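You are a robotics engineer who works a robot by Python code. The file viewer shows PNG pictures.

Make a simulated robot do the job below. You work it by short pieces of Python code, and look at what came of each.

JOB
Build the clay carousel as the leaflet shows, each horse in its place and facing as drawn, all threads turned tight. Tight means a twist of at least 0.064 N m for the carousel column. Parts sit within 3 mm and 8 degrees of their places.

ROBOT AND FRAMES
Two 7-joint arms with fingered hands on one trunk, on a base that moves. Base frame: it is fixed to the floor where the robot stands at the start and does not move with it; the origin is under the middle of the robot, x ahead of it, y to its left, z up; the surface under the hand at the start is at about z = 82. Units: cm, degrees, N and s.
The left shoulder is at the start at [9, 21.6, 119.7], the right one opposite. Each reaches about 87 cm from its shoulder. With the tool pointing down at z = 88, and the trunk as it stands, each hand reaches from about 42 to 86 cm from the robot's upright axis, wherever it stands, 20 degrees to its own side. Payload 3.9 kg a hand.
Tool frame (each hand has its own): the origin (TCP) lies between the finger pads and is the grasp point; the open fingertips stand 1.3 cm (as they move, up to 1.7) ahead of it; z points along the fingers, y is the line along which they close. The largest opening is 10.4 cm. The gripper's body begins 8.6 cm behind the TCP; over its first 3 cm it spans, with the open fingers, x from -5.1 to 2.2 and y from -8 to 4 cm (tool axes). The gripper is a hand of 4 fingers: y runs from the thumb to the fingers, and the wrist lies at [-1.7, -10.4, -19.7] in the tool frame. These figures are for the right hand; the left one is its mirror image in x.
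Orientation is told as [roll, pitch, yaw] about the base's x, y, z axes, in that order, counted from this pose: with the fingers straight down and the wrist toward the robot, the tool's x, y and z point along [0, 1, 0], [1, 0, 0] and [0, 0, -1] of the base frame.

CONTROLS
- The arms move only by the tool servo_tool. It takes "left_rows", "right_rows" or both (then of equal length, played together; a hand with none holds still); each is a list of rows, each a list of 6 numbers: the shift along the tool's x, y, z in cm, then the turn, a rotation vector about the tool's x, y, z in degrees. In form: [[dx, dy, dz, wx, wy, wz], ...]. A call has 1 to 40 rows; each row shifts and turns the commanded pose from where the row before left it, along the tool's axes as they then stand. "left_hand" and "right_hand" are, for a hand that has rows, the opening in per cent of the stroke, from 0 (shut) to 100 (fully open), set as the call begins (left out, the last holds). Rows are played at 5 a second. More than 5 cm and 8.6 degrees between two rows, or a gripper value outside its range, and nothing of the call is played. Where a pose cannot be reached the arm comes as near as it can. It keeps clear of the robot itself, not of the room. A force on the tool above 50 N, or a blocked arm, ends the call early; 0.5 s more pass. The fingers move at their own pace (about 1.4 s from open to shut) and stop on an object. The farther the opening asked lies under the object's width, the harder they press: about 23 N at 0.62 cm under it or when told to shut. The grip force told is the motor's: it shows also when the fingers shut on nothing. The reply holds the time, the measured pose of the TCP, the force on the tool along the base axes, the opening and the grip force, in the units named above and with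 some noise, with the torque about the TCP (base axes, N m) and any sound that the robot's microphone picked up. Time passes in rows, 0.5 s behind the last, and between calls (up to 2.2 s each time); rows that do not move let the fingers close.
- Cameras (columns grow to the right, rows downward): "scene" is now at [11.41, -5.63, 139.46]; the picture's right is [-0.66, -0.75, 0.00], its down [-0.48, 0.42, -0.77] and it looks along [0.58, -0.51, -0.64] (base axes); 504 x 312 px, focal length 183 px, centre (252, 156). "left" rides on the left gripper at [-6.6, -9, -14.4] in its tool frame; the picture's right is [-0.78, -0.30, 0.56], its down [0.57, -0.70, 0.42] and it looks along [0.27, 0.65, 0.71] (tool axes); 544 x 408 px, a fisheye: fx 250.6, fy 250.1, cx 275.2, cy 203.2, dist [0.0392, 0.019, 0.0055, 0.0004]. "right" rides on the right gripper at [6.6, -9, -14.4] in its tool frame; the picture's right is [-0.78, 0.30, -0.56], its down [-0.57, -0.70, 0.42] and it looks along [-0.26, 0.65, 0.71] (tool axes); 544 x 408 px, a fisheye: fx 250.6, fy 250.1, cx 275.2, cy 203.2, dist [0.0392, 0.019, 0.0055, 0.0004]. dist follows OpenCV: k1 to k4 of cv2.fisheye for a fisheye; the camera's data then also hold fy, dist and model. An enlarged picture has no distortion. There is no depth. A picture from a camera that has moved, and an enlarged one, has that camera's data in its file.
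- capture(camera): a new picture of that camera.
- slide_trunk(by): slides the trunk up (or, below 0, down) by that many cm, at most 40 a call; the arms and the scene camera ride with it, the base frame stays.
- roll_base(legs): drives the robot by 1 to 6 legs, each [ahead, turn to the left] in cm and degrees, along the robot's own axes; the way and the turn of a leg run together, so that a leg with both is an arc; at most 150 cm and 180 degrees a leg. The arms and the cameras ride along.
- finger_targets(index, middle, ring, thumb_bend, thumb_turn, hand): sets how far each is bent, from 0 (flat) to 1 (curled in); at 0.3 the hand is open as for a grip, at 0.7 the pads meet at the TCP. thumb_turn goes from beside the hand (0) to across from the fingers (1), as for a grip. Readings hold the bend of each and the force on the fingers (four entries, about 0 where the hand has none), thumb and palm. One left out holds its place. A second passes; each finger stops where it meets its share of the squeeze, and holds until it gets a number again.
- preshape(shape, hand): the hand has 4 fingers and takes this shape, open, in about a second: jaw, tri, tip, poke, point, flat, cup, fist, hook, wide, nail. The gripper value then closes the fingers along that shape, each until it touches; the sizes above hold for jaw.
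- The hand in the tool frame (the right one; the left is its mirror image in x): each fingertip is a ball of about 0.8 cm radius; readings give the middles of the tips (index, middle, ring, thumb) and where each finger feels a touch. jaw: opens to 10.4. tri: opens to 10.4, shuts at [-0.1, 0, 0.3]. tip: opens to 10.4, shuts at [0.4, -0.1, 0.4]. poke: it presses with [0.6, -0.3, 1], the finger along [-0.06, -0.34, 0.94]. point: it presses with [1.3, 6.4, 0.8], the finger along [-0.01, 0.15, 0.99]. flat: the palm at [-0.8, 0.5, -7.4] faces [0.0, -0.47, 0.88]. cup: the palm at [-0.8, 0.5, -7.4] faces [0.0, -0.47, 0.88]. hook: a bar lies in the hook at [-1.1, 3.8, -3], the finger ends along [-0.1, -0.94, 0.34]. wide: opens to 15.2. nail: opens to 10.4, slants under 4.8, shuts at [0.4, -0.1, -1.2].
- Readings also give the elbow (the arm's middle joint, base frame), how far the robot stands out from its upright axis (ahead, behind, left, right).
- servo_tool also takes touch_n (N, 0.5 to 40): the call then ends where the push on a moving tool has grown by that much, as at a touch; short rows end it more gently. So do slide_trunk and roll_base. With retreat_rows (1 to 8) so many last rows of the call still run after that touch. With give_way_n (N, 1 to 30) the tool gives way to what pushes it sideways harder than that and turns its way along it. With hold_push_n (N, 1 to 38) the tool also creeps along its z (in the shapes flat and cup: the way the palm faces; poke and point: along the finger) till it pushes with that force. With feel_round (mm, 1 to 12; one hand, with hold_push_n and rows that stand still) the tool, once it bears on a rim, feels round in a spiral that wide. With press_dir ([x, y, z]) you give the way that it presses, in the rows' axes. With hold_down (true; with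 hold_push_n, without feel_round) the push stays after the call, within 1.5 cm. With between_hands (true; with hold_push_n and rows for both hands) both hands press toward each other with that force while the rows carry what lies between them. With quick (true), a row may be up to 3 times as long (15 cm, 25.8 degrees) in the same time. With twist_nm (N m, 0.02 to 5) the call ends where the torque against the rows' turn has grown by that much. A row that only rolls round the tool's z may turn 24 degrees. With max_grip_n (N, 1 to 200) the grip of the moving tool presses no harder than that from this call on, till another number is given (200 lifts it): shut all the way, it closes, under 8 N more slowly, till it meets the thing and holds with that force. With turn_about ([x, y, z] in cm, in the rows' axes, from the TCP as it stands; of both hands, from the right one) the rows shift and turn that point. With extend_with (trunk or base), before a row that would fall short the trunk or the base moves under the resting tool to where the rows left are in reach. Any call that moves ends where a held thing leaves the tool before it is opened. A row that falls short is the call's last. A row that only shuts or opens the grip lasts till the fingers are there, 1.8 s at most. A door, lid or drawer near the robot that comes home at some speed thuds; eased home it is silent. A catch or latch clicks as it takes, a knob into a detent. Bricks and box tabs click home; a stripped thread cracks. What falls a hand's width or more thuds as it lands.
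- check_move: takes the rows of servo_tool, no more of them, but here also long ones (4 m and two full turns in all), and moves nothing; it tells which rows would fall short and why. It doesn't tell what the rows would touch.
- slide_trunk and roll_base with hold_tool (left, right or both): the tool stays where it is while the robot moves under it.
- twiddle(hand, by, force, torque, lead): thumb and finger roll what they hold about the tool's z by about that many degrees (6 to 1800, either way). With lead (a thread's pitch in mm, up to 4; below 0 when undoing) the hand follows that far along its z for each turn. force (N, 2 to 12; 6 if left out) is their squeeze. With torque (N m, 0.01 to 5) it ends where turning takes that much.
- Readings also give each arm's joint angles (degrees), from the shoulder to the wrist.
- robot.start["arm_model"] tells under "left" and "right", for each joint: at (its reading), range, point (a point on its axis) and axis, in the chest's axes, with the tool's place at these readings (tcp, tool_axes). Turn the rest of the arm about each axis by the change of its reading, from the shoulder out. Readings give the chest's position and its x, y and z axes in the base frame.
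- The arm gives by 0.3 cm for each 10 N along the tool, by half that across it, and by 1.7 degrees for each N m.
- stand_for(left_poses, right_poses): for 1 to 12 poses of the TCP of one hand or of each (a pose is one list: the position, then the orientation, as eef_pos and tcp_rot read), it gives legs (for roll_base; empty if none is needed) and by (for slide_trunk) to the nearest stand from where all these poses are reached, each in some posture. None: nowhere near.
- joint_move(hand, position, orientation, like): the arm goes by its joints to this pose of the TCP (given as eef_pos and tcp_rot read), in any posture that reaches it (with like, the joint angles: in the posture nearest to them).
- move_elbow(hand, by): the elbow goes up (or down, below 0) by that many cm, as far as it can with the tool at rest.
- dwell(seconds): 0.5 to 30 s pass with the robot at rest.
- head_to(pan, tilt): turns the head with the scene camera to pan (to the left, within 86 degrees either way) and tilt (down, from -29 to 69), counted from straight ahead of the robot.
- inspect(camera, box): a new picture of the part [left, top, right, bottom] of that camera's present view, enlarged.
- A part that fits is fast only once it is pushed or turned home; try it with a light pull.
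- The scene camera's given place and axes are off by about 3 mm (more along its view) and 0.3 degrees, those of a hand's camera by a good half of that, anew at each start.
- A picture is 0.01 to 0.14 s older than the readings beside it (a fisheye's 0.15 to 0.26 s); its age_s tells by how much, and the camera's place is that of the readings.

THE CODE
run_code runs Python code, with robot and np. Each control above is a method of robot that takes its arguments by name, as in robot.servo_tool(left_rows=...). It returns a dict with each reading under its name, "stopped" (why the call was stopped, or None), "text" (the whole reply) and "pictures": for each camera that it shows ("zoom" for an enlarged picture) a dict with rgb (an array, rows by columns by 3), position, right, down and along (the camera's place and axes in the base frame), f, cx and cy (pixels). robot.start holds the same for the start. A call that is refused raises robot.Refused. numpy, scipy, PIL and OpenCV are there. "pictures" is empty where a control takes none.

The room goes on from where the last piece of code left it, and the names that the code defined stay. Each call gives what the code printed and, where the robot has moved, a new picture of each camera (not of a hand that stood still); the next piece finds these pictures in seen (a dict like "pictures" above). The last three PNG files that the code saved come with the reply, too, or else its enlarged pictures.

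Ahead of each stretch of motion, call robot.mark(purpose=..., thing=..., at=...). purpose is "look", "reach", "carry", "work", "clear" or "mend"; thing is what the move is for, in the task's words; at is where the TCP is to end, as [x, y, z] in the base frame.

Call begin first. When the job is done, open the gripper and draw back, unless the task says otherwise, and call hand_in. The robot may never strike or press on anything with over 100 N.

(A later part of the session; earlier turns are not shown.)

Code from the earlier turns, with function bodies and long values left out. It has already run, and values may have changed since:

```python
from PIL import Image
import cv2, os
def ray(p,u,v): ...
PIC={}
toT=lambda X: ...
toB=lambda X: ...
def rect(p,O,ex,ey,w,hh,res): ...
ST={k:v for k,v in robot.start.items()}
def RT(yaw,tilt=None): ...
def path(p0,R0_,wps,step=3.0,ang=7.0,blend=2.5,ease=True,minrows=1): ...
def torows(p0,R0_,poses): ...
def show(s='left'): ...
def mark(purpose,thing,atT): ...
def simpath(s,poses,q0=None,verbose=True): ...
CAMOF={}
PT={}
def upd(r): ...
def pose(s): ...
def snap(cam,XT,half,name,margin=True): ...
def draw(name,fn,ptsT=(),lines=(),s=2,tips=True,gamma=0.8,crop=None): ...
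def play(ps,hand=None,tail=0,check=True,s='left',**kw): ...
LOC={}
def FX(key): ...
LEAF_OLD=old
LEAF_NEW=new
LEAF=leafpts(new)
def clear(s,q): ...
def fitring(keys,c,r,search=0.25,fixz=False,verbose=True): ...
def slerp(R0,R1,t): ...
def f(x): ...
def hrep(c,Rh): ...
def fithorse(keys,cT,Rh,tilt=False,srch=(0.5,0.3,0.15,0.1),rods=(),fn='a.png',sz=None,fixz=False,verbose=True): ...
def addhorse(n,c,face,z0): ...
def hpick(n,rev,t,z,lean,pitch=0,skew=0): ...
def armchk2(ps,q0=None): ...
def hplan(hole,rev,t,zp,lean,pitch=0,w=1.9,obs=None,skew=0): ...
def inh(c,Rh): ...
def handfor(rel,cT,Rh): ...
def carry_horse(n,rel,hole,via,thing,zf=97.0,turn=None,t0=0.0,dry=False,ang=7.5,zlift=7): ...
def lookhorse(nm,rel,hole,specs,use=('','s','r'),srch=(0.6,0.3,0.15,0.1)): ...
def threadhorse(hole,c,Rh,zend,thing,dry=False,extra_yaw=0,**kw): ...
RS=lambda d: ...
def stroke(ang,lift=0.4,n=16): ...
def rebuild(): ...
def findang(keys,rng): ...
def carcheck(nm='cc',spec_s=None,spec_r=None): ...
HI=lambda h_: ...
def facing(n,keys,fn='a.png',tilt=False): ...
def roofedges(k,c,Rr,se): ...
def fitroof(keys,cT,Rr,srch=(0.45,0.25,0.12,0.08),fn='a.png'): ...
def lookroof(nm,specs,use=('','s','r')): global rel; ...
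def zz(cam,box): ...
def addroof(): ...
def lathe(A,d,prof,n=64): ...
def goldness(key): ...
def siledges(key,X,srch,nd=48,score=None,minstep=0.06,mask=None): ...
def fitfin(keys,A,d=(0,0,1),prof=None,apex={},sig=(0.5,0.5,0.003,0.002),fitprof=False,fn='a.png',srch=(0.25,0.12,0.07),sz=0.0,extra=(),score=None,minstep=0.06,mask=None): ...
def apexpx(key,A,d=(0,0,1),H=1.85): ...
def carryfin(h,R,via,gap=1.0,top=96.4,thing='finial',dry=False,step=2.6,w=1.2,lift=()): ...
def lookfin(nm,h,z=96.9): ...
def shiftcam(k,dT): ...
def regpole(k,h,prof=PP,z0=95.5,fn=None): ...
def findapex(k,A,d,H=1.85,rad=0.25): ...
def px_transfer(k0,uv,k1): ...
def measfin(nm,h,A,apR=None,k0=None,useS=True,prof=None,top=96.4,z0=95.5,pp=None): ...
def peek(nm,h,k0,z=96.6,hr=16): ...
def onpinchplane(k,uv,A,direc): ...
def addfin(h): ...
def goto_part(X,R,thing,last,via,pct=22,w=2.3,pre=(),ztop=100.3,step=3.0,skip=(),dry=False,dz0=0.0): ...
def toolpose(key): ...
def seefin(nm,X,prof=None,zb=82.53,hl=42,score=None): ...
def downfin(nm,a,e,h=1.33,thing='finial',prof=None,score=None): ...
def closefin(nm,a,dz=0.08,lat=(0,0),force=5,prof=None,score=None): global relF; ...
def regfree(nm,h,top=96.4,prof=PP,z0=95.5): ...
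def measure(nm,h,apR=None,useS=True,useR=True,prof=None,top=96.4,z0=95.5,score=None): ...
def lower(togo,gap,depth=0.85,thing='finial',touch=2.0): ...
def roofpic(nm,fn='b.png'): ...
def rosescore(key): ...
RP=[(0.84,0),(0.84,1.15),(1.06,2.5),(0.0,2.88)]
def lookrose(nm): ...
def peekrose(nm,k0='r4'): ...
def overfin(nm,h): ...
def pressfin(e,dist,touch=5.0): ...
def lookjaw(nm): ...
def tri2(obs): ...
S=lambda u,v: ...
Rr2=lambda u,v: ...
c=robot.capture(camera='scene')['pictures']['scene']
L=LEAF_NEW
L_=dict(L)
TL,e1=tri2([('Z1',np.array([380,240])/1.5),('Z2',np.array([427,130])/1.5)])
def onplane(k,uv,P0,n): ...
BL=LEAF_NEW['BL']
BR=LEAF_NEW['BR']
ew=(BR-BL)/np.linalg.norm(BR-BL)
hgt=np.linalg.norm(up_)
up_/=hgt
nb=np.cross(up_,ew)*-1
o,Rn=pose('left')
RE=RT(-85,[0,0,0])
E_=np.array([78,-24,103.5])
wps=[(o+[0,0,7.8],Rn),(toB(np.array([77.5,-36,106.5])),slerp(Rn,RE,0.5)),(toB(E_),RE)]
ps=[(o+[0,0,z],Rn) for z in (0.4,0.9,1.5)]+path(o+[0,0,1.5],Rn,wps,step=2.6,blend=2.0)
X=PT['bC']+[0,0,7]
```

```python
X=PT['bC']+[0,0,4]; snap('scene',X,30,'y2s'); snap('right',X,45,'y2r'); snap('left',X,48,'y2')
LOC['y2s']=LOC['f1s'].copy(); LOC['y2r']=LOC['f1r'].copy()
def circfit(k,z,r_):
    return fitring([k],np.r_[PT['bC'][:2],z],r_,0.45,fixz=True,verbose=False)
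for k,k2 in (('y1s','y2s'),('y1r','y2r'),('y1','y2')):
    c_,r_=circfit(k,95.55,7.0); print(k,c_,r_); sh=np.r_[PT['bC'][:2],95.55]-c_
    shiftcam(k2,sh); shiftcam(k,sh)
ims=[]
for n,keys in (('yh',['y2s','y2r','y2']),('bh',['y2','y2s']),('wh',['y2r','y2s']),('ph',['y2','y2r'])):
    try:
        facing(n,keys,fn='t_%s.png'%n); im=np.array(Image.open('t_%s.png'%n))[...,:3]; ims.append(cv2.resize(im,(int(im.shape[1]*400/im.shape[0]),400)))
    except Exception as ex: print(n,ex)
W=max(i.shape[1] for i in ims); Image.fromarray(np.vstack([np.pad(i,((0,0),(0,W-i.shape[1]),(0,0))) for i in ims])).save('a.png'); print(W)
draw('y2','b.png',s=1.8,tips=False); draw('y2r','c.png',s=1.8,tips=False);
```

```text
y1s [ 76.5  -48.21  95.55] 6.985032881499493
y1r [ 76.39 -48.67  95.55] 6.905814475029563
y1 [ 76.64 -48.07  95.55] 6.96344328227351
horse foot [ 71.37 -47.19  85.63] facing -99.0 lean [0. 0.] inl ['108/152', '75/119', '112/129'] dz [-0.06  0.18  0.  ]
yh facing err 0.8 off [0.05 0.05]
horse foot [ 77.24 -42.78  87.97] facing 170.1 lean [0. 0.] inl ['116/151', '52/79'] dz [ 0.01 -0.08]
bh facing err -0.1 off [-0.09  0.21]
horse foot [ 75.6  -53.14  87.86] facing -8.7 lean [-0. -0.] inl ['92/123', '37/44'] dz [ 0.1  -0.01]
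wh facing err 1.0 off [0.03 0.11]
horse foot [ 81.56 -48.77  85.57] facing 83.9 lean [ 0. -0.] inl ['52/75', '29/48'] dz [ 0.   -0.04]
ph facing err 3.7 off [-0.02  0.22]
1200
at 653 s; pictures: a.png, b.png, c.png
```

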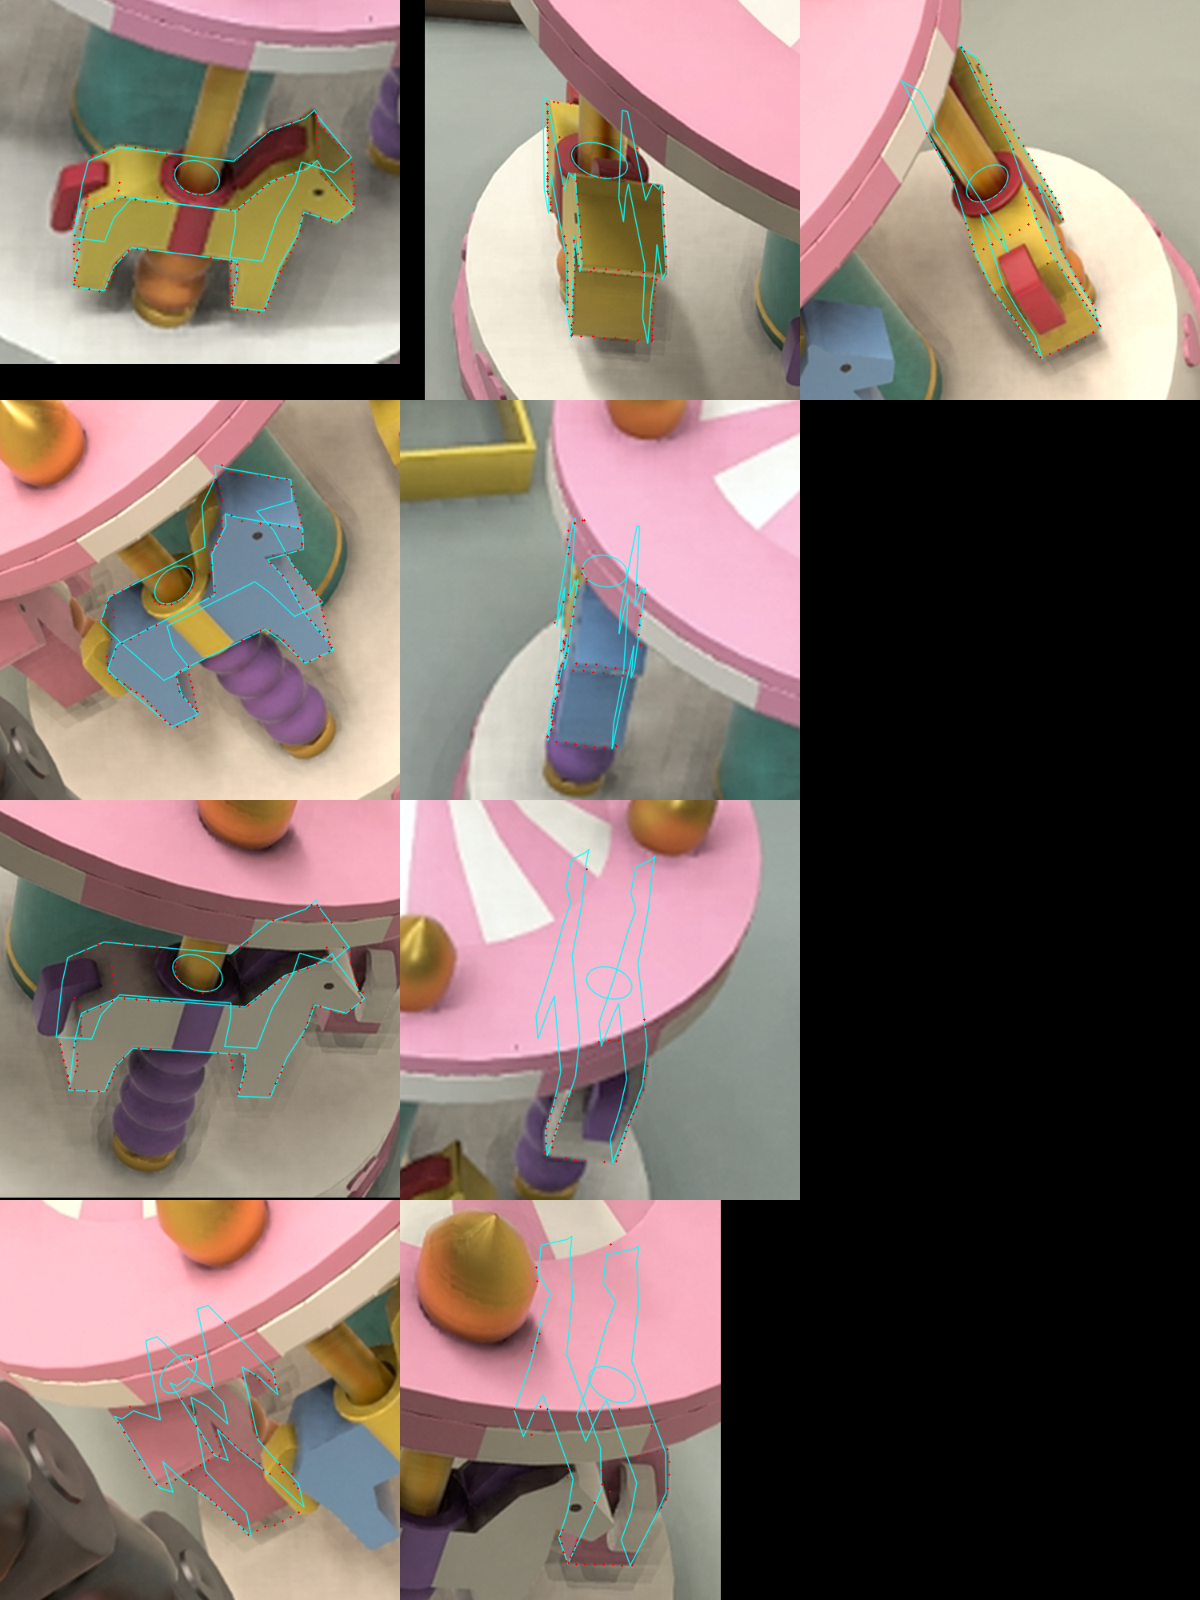

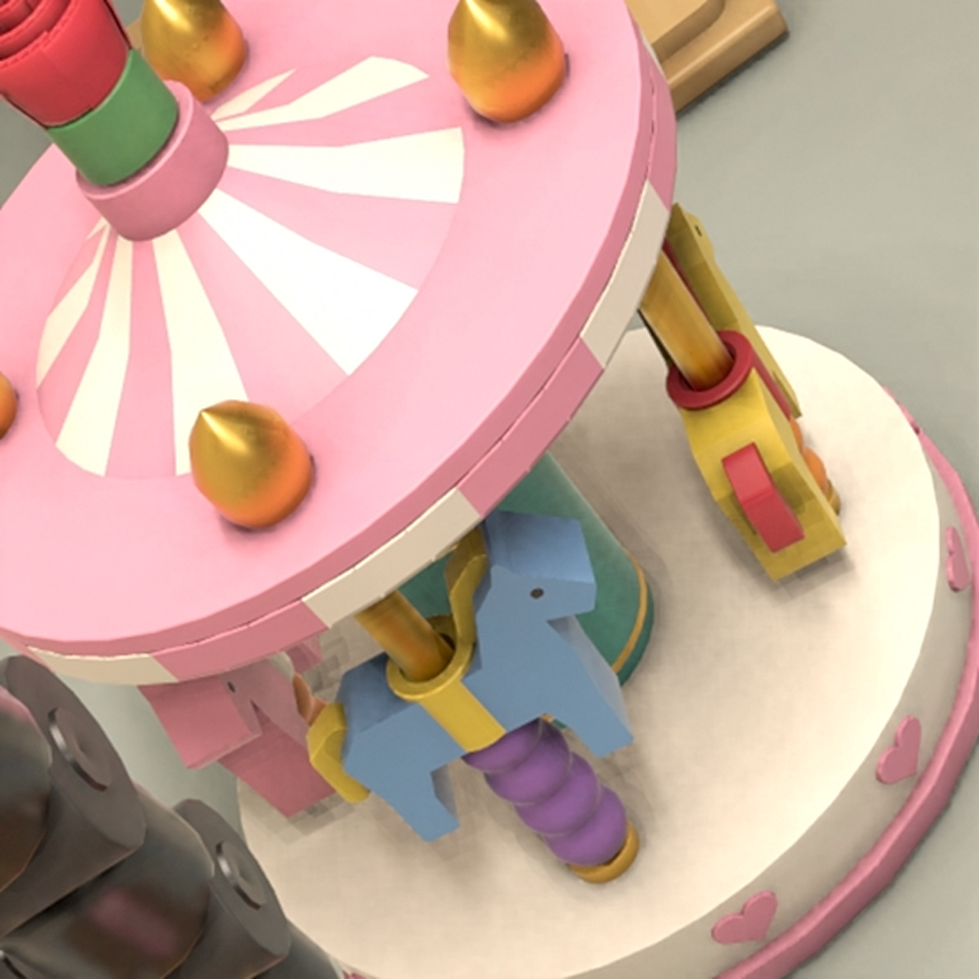

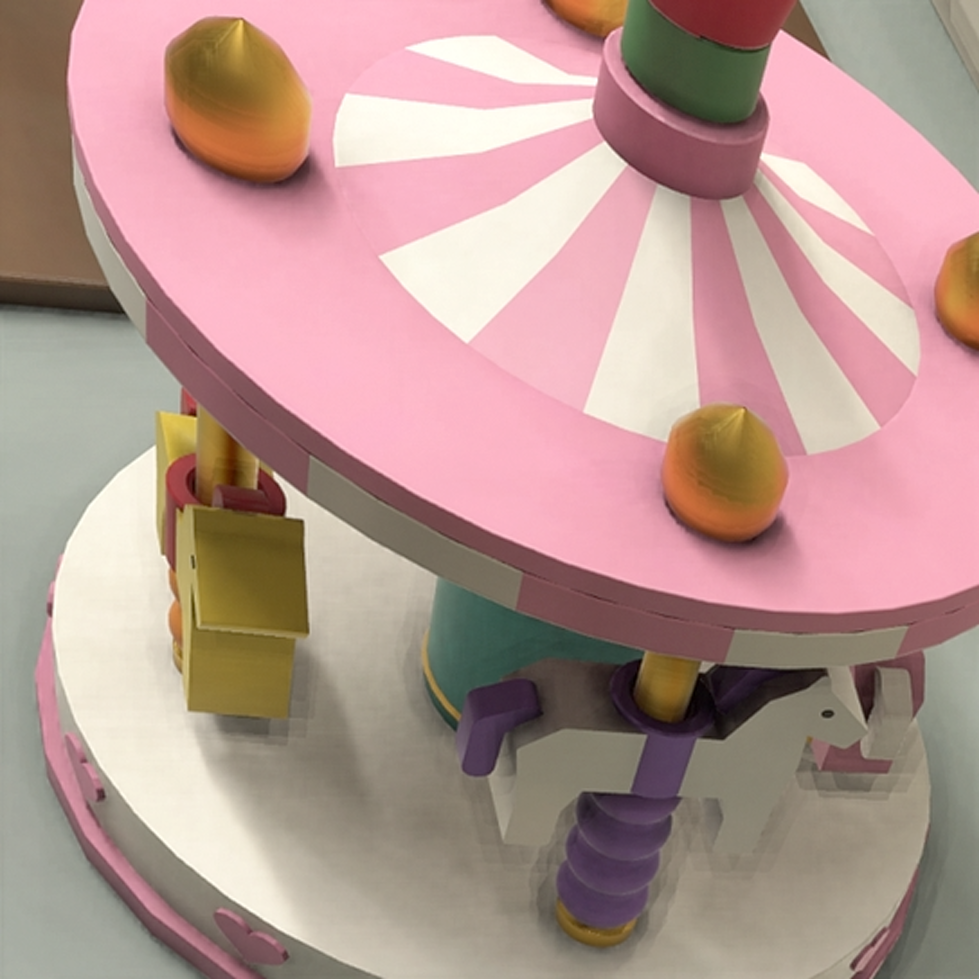

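```python
LEAF=np.array([BL+ew*a_+up_*b_ for a_ in np.linspace(0,42.2,22) for b_ in np.linspace(0,hgt,20)])
def edgeat(v): return TL+ew*((v-TL[1])/ew[1])
yawL=np.degrees(np.arctan2(-nb[1],-nb[0])); 
for s_ in (30,-30):
    print(s_,toT(RT(yawL,[s_,0,0])[:,2]))
RLf=[R_ for R_ in (RT(yawL,[30,0,0]),RT(yawL,[-30,0,0])) if toT(R_[:,2])[0]<0][0]
Gl=edgeat(-70.3)-up_*1.8-nb*0.0; print(Gl,yawL)
o,Rn=pose('right')
wps=[(toB(np.array([73.5,-73.5,111.5])),slerp(Rn,RLf,0.25)),(toB(Gl+up_*8.0),RLf),(toB(Gl+up_*4.0),RLf)]
psR=path(o,Rn,wps,step=2.6,blend=3.0)
print(len(psR),robot.check_move(right_rows=torows(o,Rn,psR+[(toB(Gl),RLf),(toB(Gl+[1.05,2.6,0]),RLf),(toB(Gl+[1.05,2.6,0]+up_*9),RLf)]))['text'])
simpath('right',psR); simpath('right',psR+[(toB(Gl+up_*2),RLf),(toB(Gl),RLf)])
for p,R_ in psR[::2]:
    T_=np.array([toT(p+R_@np.array(t)) for t in ([0,-5,1.3],[0,5,1.3],[-3.5,5,1.3])]); print(toT(p).round(1),'tips to leaflet',[round(float(np.linalg.norm(LEAF-t,axis=1).min()),1) for t in T_])
```

```text
30 [-0.5  -0.01 -0.87]
-30 [ 0.5   0.01 -0.87]
[ 57.41 -70.31 106.83] 0.7580897931837847
12 every row is in reach
right fingertips at the last pose, as now bent (base frame): [[33.4, -88.8, 111.6], [32.5, -90.9, 111.4], [31.7, -93.2, 111.8], [23.6, -85.7, 117.7]]
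ikerr 0.01 {'fore': 9.0, 'wr': 12.4, 'hand': 7.8, 'cam': 9.0, 'fing': 4.2} q [  67.   54.  -44.   90.   80. -102.   21.]
ikerr 0.01 {'fore': 9.0, 'wr': 12.4, 'hand': 3.9, 'cam': 9.0, 'fing': 1.2} q [ 61.  57. -43.  97.  79. -99.  22.]
[ 74.8 -73.7 104. ] tips to leaflet [13.5, 21.4, 23.3]
[ 74.  -73.6 108.8] tips to leaflet [11.1, 19.9, 21.6]
[ 71.4 -72.9 111.9] tips to leaflet [8.8, 17.4, 18.6]
[ 66.7 -71.7 112.8] tips to leaflet [6.0, 12.6, 13.3]
[ 62.2 -70.5 113.4] tips to leaflet [6.4, 7.7, 7.8]
[ 59.8 -70.3 110.9] tips to leaflet [5.3, 5.3, 5.3]
at 653 s; pictures: scene
```

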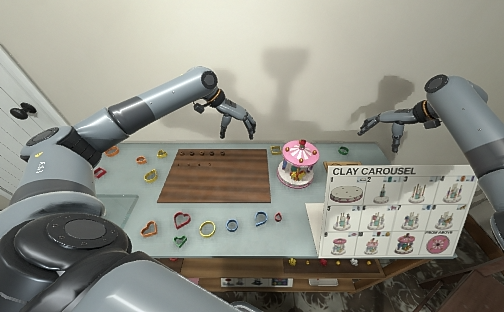

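```python
mark('mend','leaflet',Gl)
r=play(psR,hand=42,tail=1,s='right'); print(ST['right_fingertips'])
snap('right',edgeat(-70.3),120,'Z3'); o,Rn=pose('right')
tips=[toT(o+Rn@np.array(t)) for t in ST['right_fingertips']]
draw('Z3','a.png',tips,[[edgeat(-60),edgeat(-82)]],s=1.6,tips=False)
snap('scene',edgeat(-70.3),45,'Z4'); draw('Z4','b.png',tips,[[edgeat(-60),edgeat(-82)]],s=2,tips=False)
snap('left',edgeat(-62),50,'Z5'); draw('Z5','c.png',tips,[[edgeat(-50),edgeat(-90)]],s=1.6,tips=False)
print([round(float((t-Gl)@nb),2) for t in tips])
```

```text
right t=655.6 T [ 59.39 -70.36 110.36] rpyT [-0.12 30.08  0.75] w 4.35 gf 0.1 F [-0.6, -0.5, -0.8] M [0.05, 0.0, -0.02] stop: None
[[0.85, 2.89, 0.45], [-1.12, 3.06, 0.21], [-3.24, 3.01, 0.13], [0.03, -2.96, 0.31]]
[-2.83, -3.0, -2.95, 3.02]
at 656 s; pictures: scene, right, a.png, b.png, c.png
```

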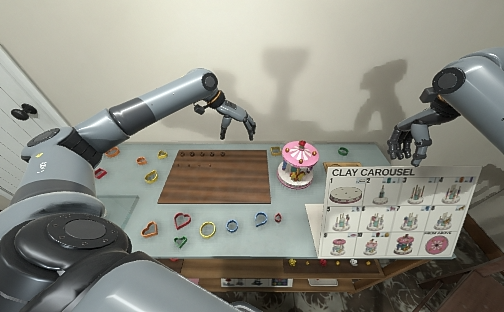

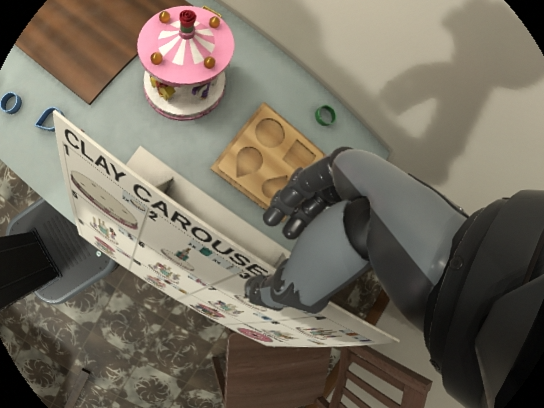

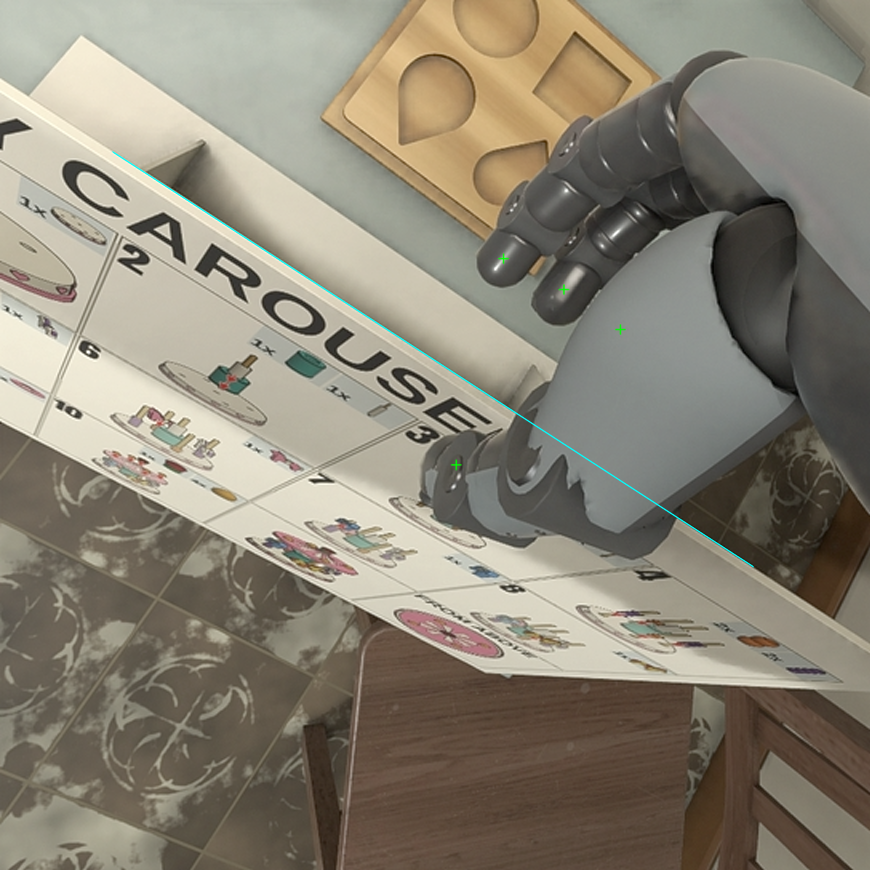

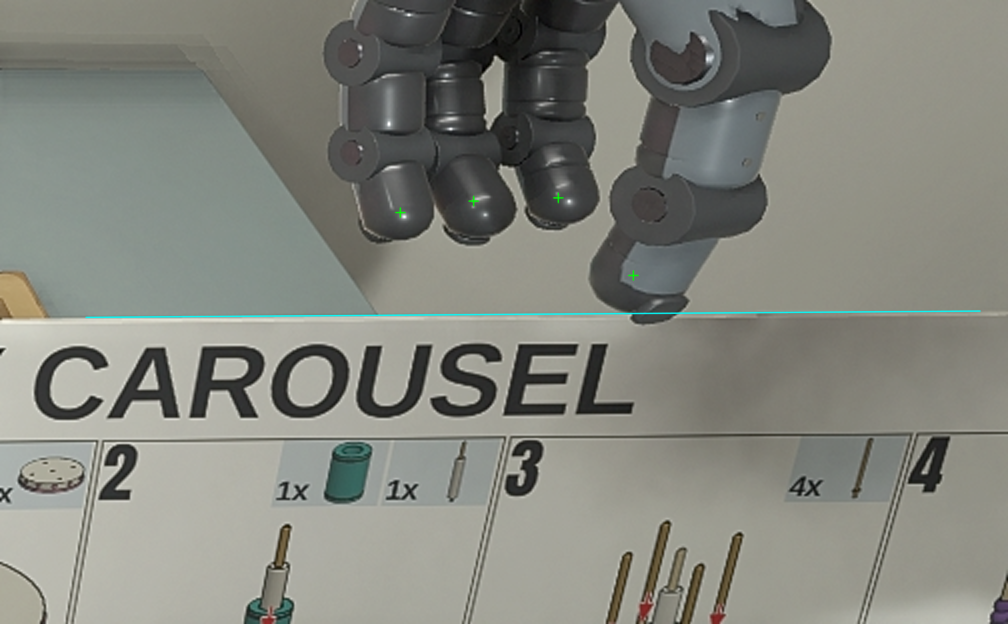

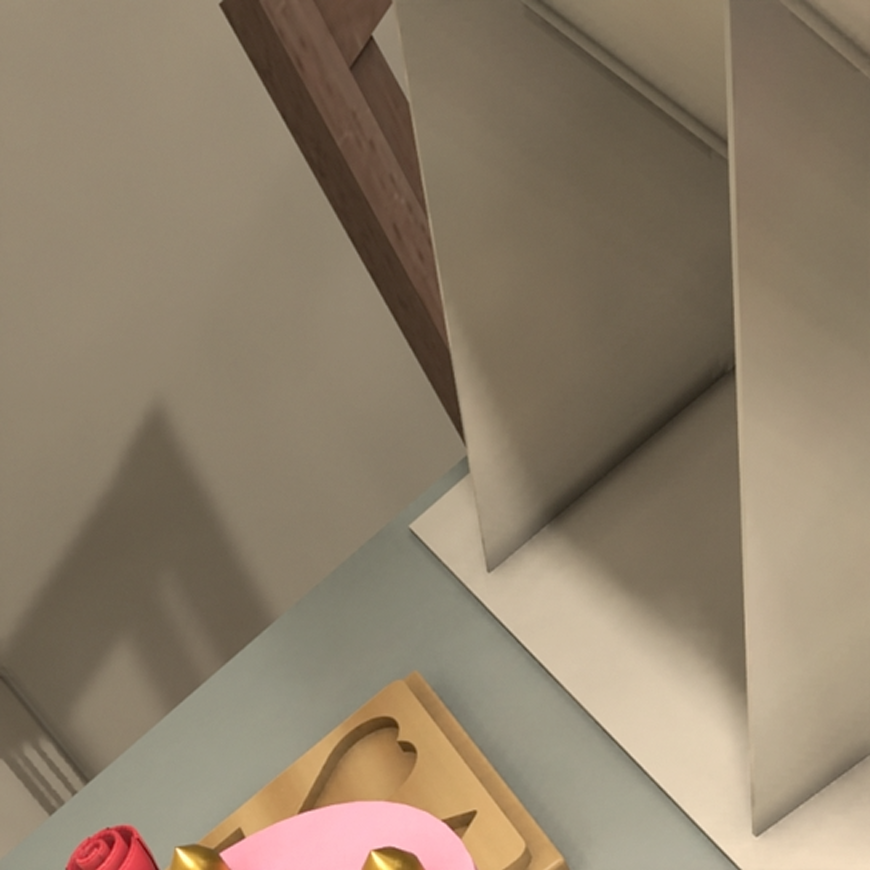

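```python
o,Rn=pose('right'); G2=Gl+nb*0.2
r=play(path(o,Rn,[(toB(G2),RLf)],step=1.2),hand=22,s='right',touch_n=4)
assert not r['stopped']
ST['right_touch']=None
r=upd(robot.servo_tool(right_rows=[[0.]*6]*3,right_hand=0.0,max_grip_n=9)); show('right'); print(ST['right_fingertips'],ST['right_finger forces'],ST['right_touch'],[l for l in r['text'].split('\n') if 'heard' in l])
c=robot.capture(camera='scene')['pictures']['scene']; PIC['Z6']=c; CAMOF['Z6']='scene'
draw('Z6','a.png',[TL,BL,BR,LEAF_NEW['foot']],s=3,tips=False,crop=(700,300,1512,936));
```

```text
right t=657.6 T [ 57.2  -70.21 106.85] rpyT [-0.19 30.11  0.84] w 2.25 gf 0.1 F [0.2, -0.7, -0.2] M [-0.05, 0.02, 0.0] stop: None
right t=659.5 T [ 57.23 -70.2  106.82] rpyT [-0.19 30.12  0.86] w 0.02 gf 9.4 F [0.3, 0.7, 0.7] M [0.02, -0.01, 0.01] stop: None
[[0.67, 0.77, 0.39], [-1.15, 0.71, 0.22], [-3.0, 0.73, -0.04], [-0.03, -0.7, 0.31]] [5.2, 2.8, 0.8, 0.1, 7.7, 0.0] [[0.68, 0.27, 0.4], [-1.05, 0.16, 0.34], [-2.99, 0.22, -0.03], [-0.05, -0.14, 0.33]] []
at 660 s; pictures: scene, right, a.png
```

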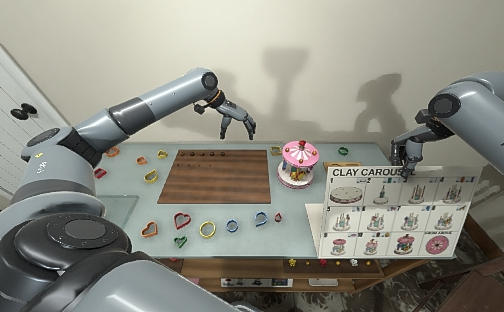

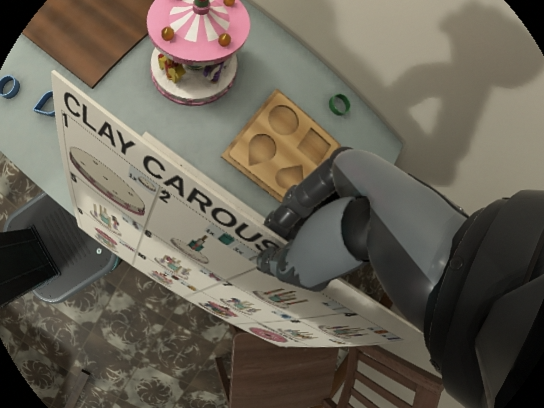

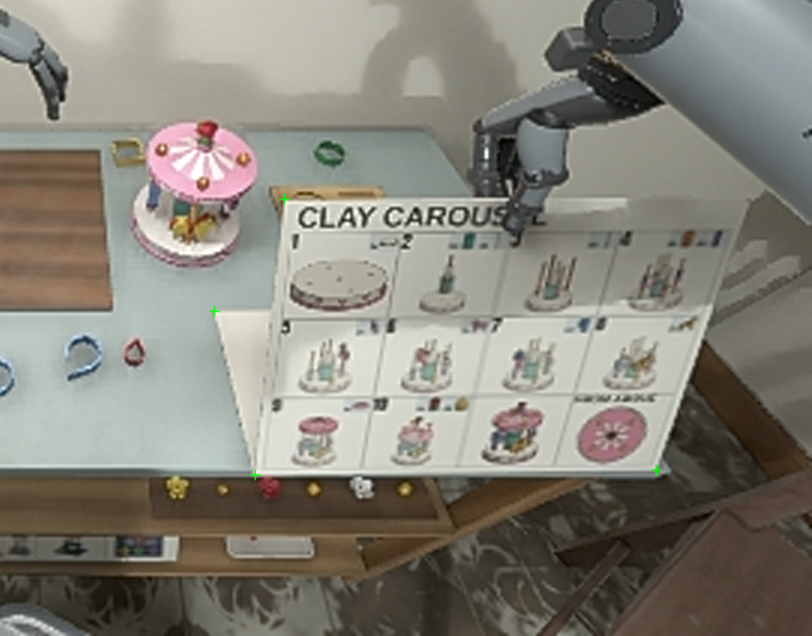

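```python
o,Rn=pose('right'); dv=toB(np.array([1.15,2.85,0.0])); mark('mend','leaflet',toT(o+dv))
r=play([(o+dv*t,Rn) for t in (0.08,0.22,0.4,0.6,0.78,0.92,1.0)],s='right',touch_n=8,tail=1); print(ST['right_finger forces'])
c=robot.capture(camera='scene')['pictures']['scene']; PIC['Z7']=c; CAMOF['Z7']='scene'
draw('Z7','a.png',[TL,BL,BR,LEAF_NEW['foot'],LEAF_OLD['BL'],LEAF_OLD['BR'],LEAF_OLD['foot']],s=3,tips=False,crop=(700,300,1512,936));
```

```text
right t=661.4 T [ 58.3  -67.28 107.04] rpyT [-0.08 30.13  0.95] w 0.02 gf 9.2 F [-0.7, 0.5, 0.5] M [0.01, -0.01, -0.01] stop: None
[4.8, 2.3, 1.6, 0.0, 7.8, 0.1]
at 661 s; pictures: scene, right, a.png
```

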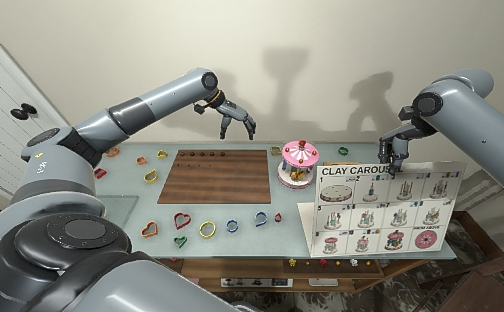

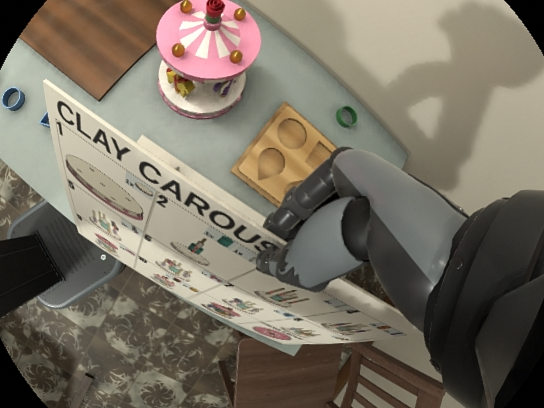

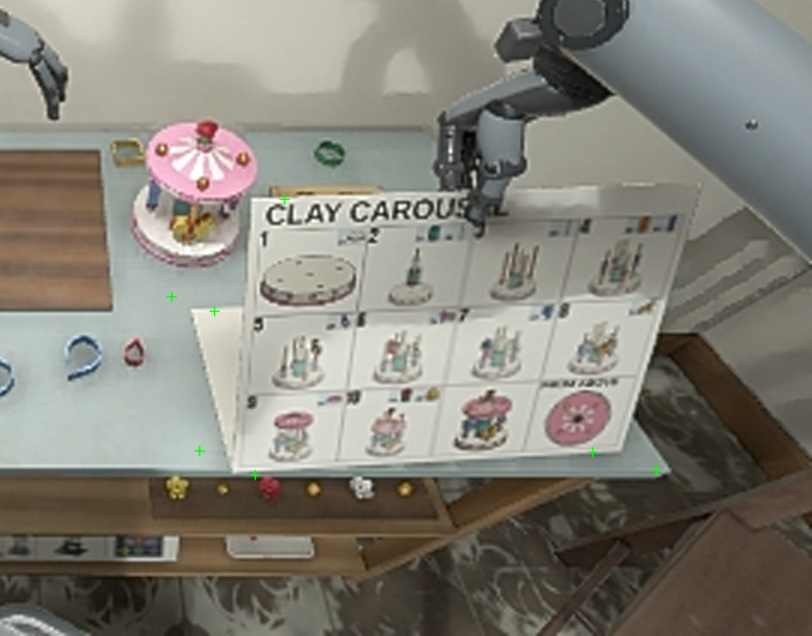

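```python
o,Rn=pose('right'); P1=o+toB(up_*7.5); P2=P1+toB(np.array([1.0,-4,3.0]))
ps=[(o,Rn)]*2+path(o,Rn,[(P1,Rn),(P2,Rn)],step=2.0,blend=2)
rows=torows(o,Rn,ps); print(robot.check_move(right_rows=rows)['text'][:60]); simpath('right',ps)
mark('clear','leaflet',toT(P2))
r=upd(robot.servo_tool(right_rows=rows,left_rows=[[0.]*6]*len(rows),right_hand=100.0,left_hand=100.0)); show('right'); show('left'); print([l for l in r['text'].split('\n') if 'heard' in l])
c=robot.capture(camera='scene')['pictures']['scene']; PIC['Z8']=c; CAMOF['Z8']='scene'
draw('Z8','a.png',[BL,BR,LEAF_NEW['foot'],LEAF_OLD['BL'],LEAF_OLD['BR'],LEAF_OLD['foot']],s=3,tips=False)
snap('scene',PT['bC']+[0,0,7],40,'Z9'); draw('Z9','b.png',s=2,tips=False)
snap('right',PT['bC']+[0,0,7],70,'Z10'); draw('Z10','c.png',s=1.6,tips=False);
```

```text
every row is in reach
right fingertips at the last pose, as 
ikerr 0.01 {'fore': 13.2, 'wr': 15.1, 'hand': 4.4, 'cam': 12.9, 'fing': 1.7} q [  78.   47.  -44.   74.   79. -107.   15.]
right t=668.8 T [ 63.07 -71.5  116.52] rpyT [-0.19 30.14  0.82] w 9.51 gf 0.0 F [0.4, -0.4, 0.0] M [0.02, -0.01, -0.03] stop: None
left t=668.8 T [ 78.04 -23.78 102.7 ] rpyT [ -0.37   0.93 -85.21] w 9.6 gf 0.0 F [-0.3, -1.0, 0.0] M [0.05, -0.01, 0.03] stop: None
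[]
at 673 s; pictures: scene, right, left, a.png, b.png, c.png
```

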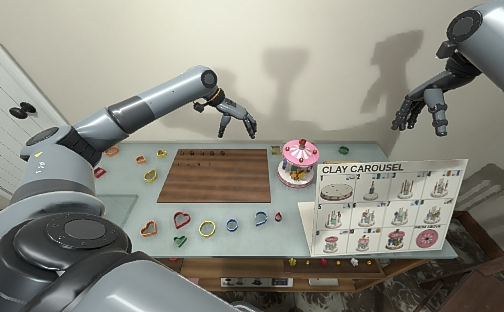

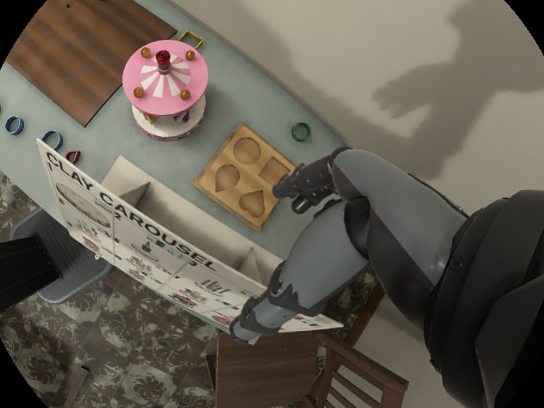

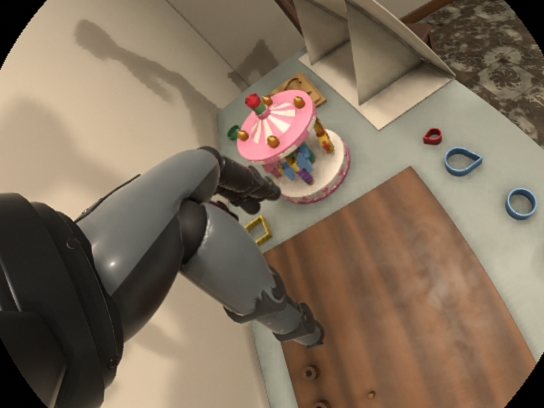

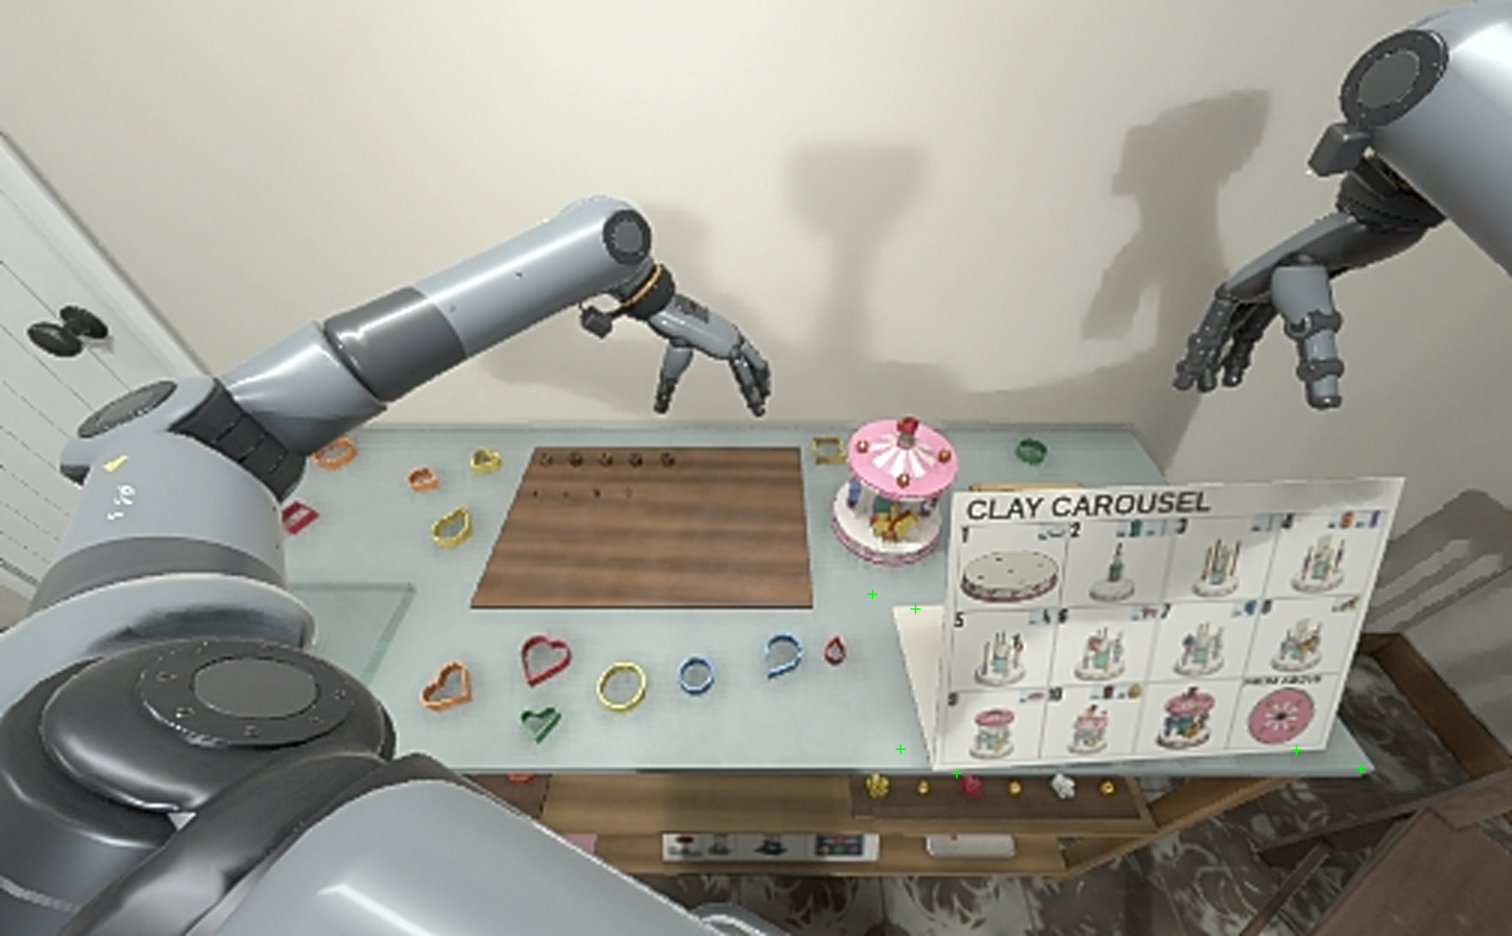

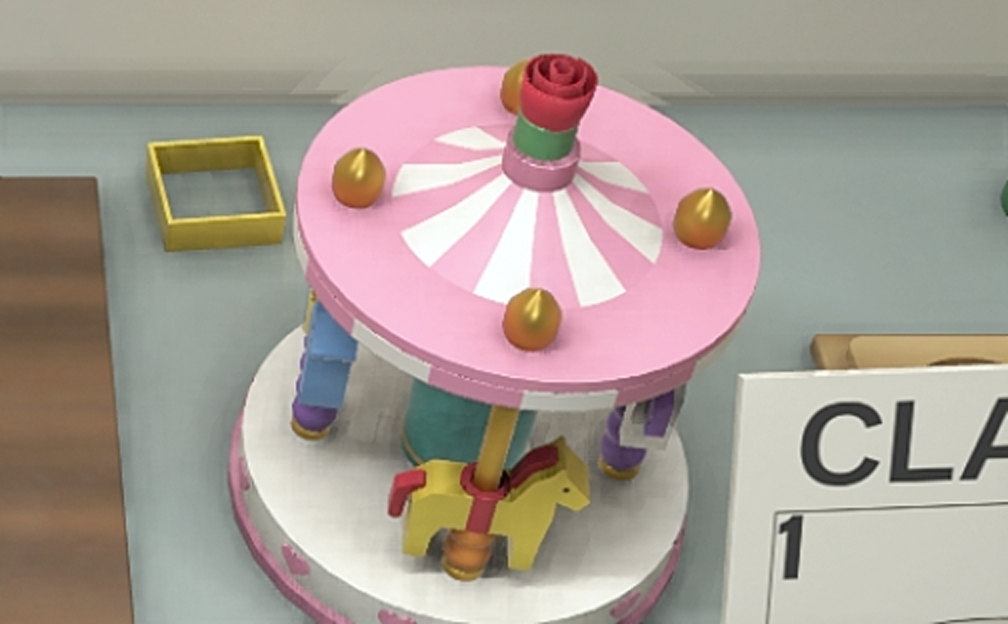

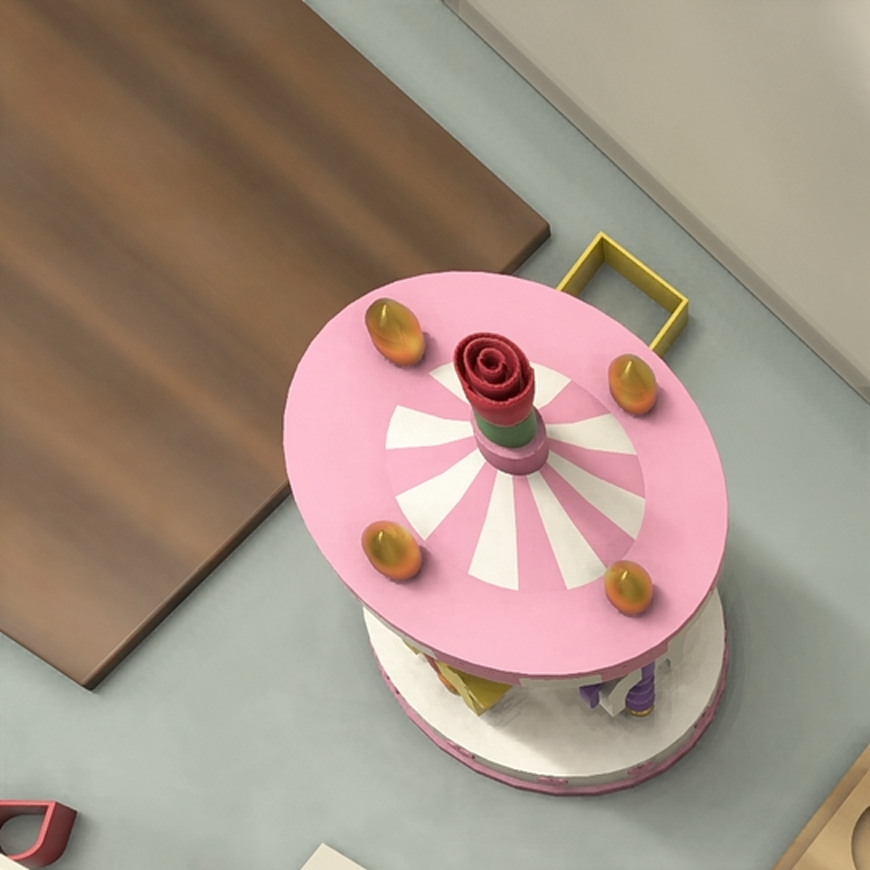

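```python
z=np.array([0,0,82.3]); n=np.array([0,0,1.])
bl=onplane('Z8',np.array([935,768])/3,z,n); br=onplane('Z8',np.array([1326,749])/3,z,n); mid=(bl+br)/2
print('leaflet mid',mid,'from first',np.linalg.norm(mid-(LEAF_OLD['BL']+LEAF_OLD['BR'])/2),'from shifted',np.linalg.norm(mid-(LEAF_NEW['BL']+LEAF_NEW['BR'])/2),'turn',np.degrees(np.arctan2((br-bl)[0],-(br-bl)[1])))
snap('scene',PT['bC']+[0,0,12],26,'Y1'); snap('left',PT['bC']+[0,0,12],52,'Y2'); snap('right',PT['bC']+[0,0,12],56,'Y3')
for k in ('Y1','Y2','Y3'):
    c_,r_=circfit(k,95.55,7.0); shiftcam(k,np.r_[PT['bC'][:2],95.55]-c_); print(k,c_,round(r_,2))
for h in ('bF','bB','bR','bL'):
    keys=['Y2','Y3']+(['Y1'] if h!='bL' else [])
    a,d,_=fitfin(keys,np.r_[PT[h][:2],95.55],sig=(0.5,0,0.3,0.1),sz=0.05,fn='a.png' if h=='bR' else None,srch=(0.25,0.12,0.07)); print(h,'off',(a-np.r_[PT[h][:2],95.55]).round(2))
a,d,_=fitfin(['Y1','Y2','Y3'],np.r_[PT['bC'][:2],98.5],prof=RP,score=rosescore,sig=(0.5,0,0.3,0.1),sz=0.05,fn=None,srch=(0.3,0.15,0.08))
def top(k):
    p=FX(k); return rect(p,toB(np.array([98,35,82.3])),toB(np.array([0,-1.,0])),toB(np.array([-1.,0,0])),130,58,0.1)
cands=[k for k in ('s0','s1','s2','s3') if k in PIC]
for k in cands: CAMOF.setdefault(k,'scene')
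PIC['start']=robot.start['pictures']['scene']; CAMOF['start']='scene'
Image.fromarray(np.vstack([np.array(top(k)).astype(np.uint8) for k in ['start','Z8']])).save('b.png')
Image.fromarray(np.vstack([np.array(top(k)).astype(np.uint8) for k in cands[-2:]])).save('c.png')
```

```text
leaflet mid [ 44.29 -69.08  82.3 ] from first 3.347923329120715 from shifted 2.492595720536323 turn 2.6294202764726293
Y1 [ 76.49 -48.21  95.55] 6.99
Y2 [ 76.65 -48.12  95.55] 6.98
Y3 [ 76.38 -48.37  95.55] 6.99
foot [ 77.33 -43.01  95.58] lean [-3.14  1.65] inl ['38/48', '38/44', '36/48'] dz [-0.    0.01 -0.  ] 
bF off [-0.   -0.02  0.03]
foot [ 75.55 -53.18  95.55] lean [-0.27 -0.02] inl ['30/37', '29/48', '34/48'] dz [ 0.02 -0.07  0.02] 
bB off [-0.02  0.07  0.  ]
foot [ 71.35 -47.22  95.57] lean [-1.94  0.16] inl ['37/48', '30/47', '38/48'] dz [ 0.03 -0.03 -0.  ] 
bR off [0.02 0.02 0.02]
foot [ 81.58 -48.99  95.54] lean [-1.36 -1.09] inl ['34/45', '39/48'] dz [ 0.01 -0.01] 
bL off [ 0.    0.01 -0.01]
foot [ 76.49 -48.08  98.52] lean [-0.14 -0.2 ] inl ['31/43', '19/41', '29/44'] dz [ 0.    0.02 -0.02]
at 677 s; pictures: a.png, b.png, c.png
```

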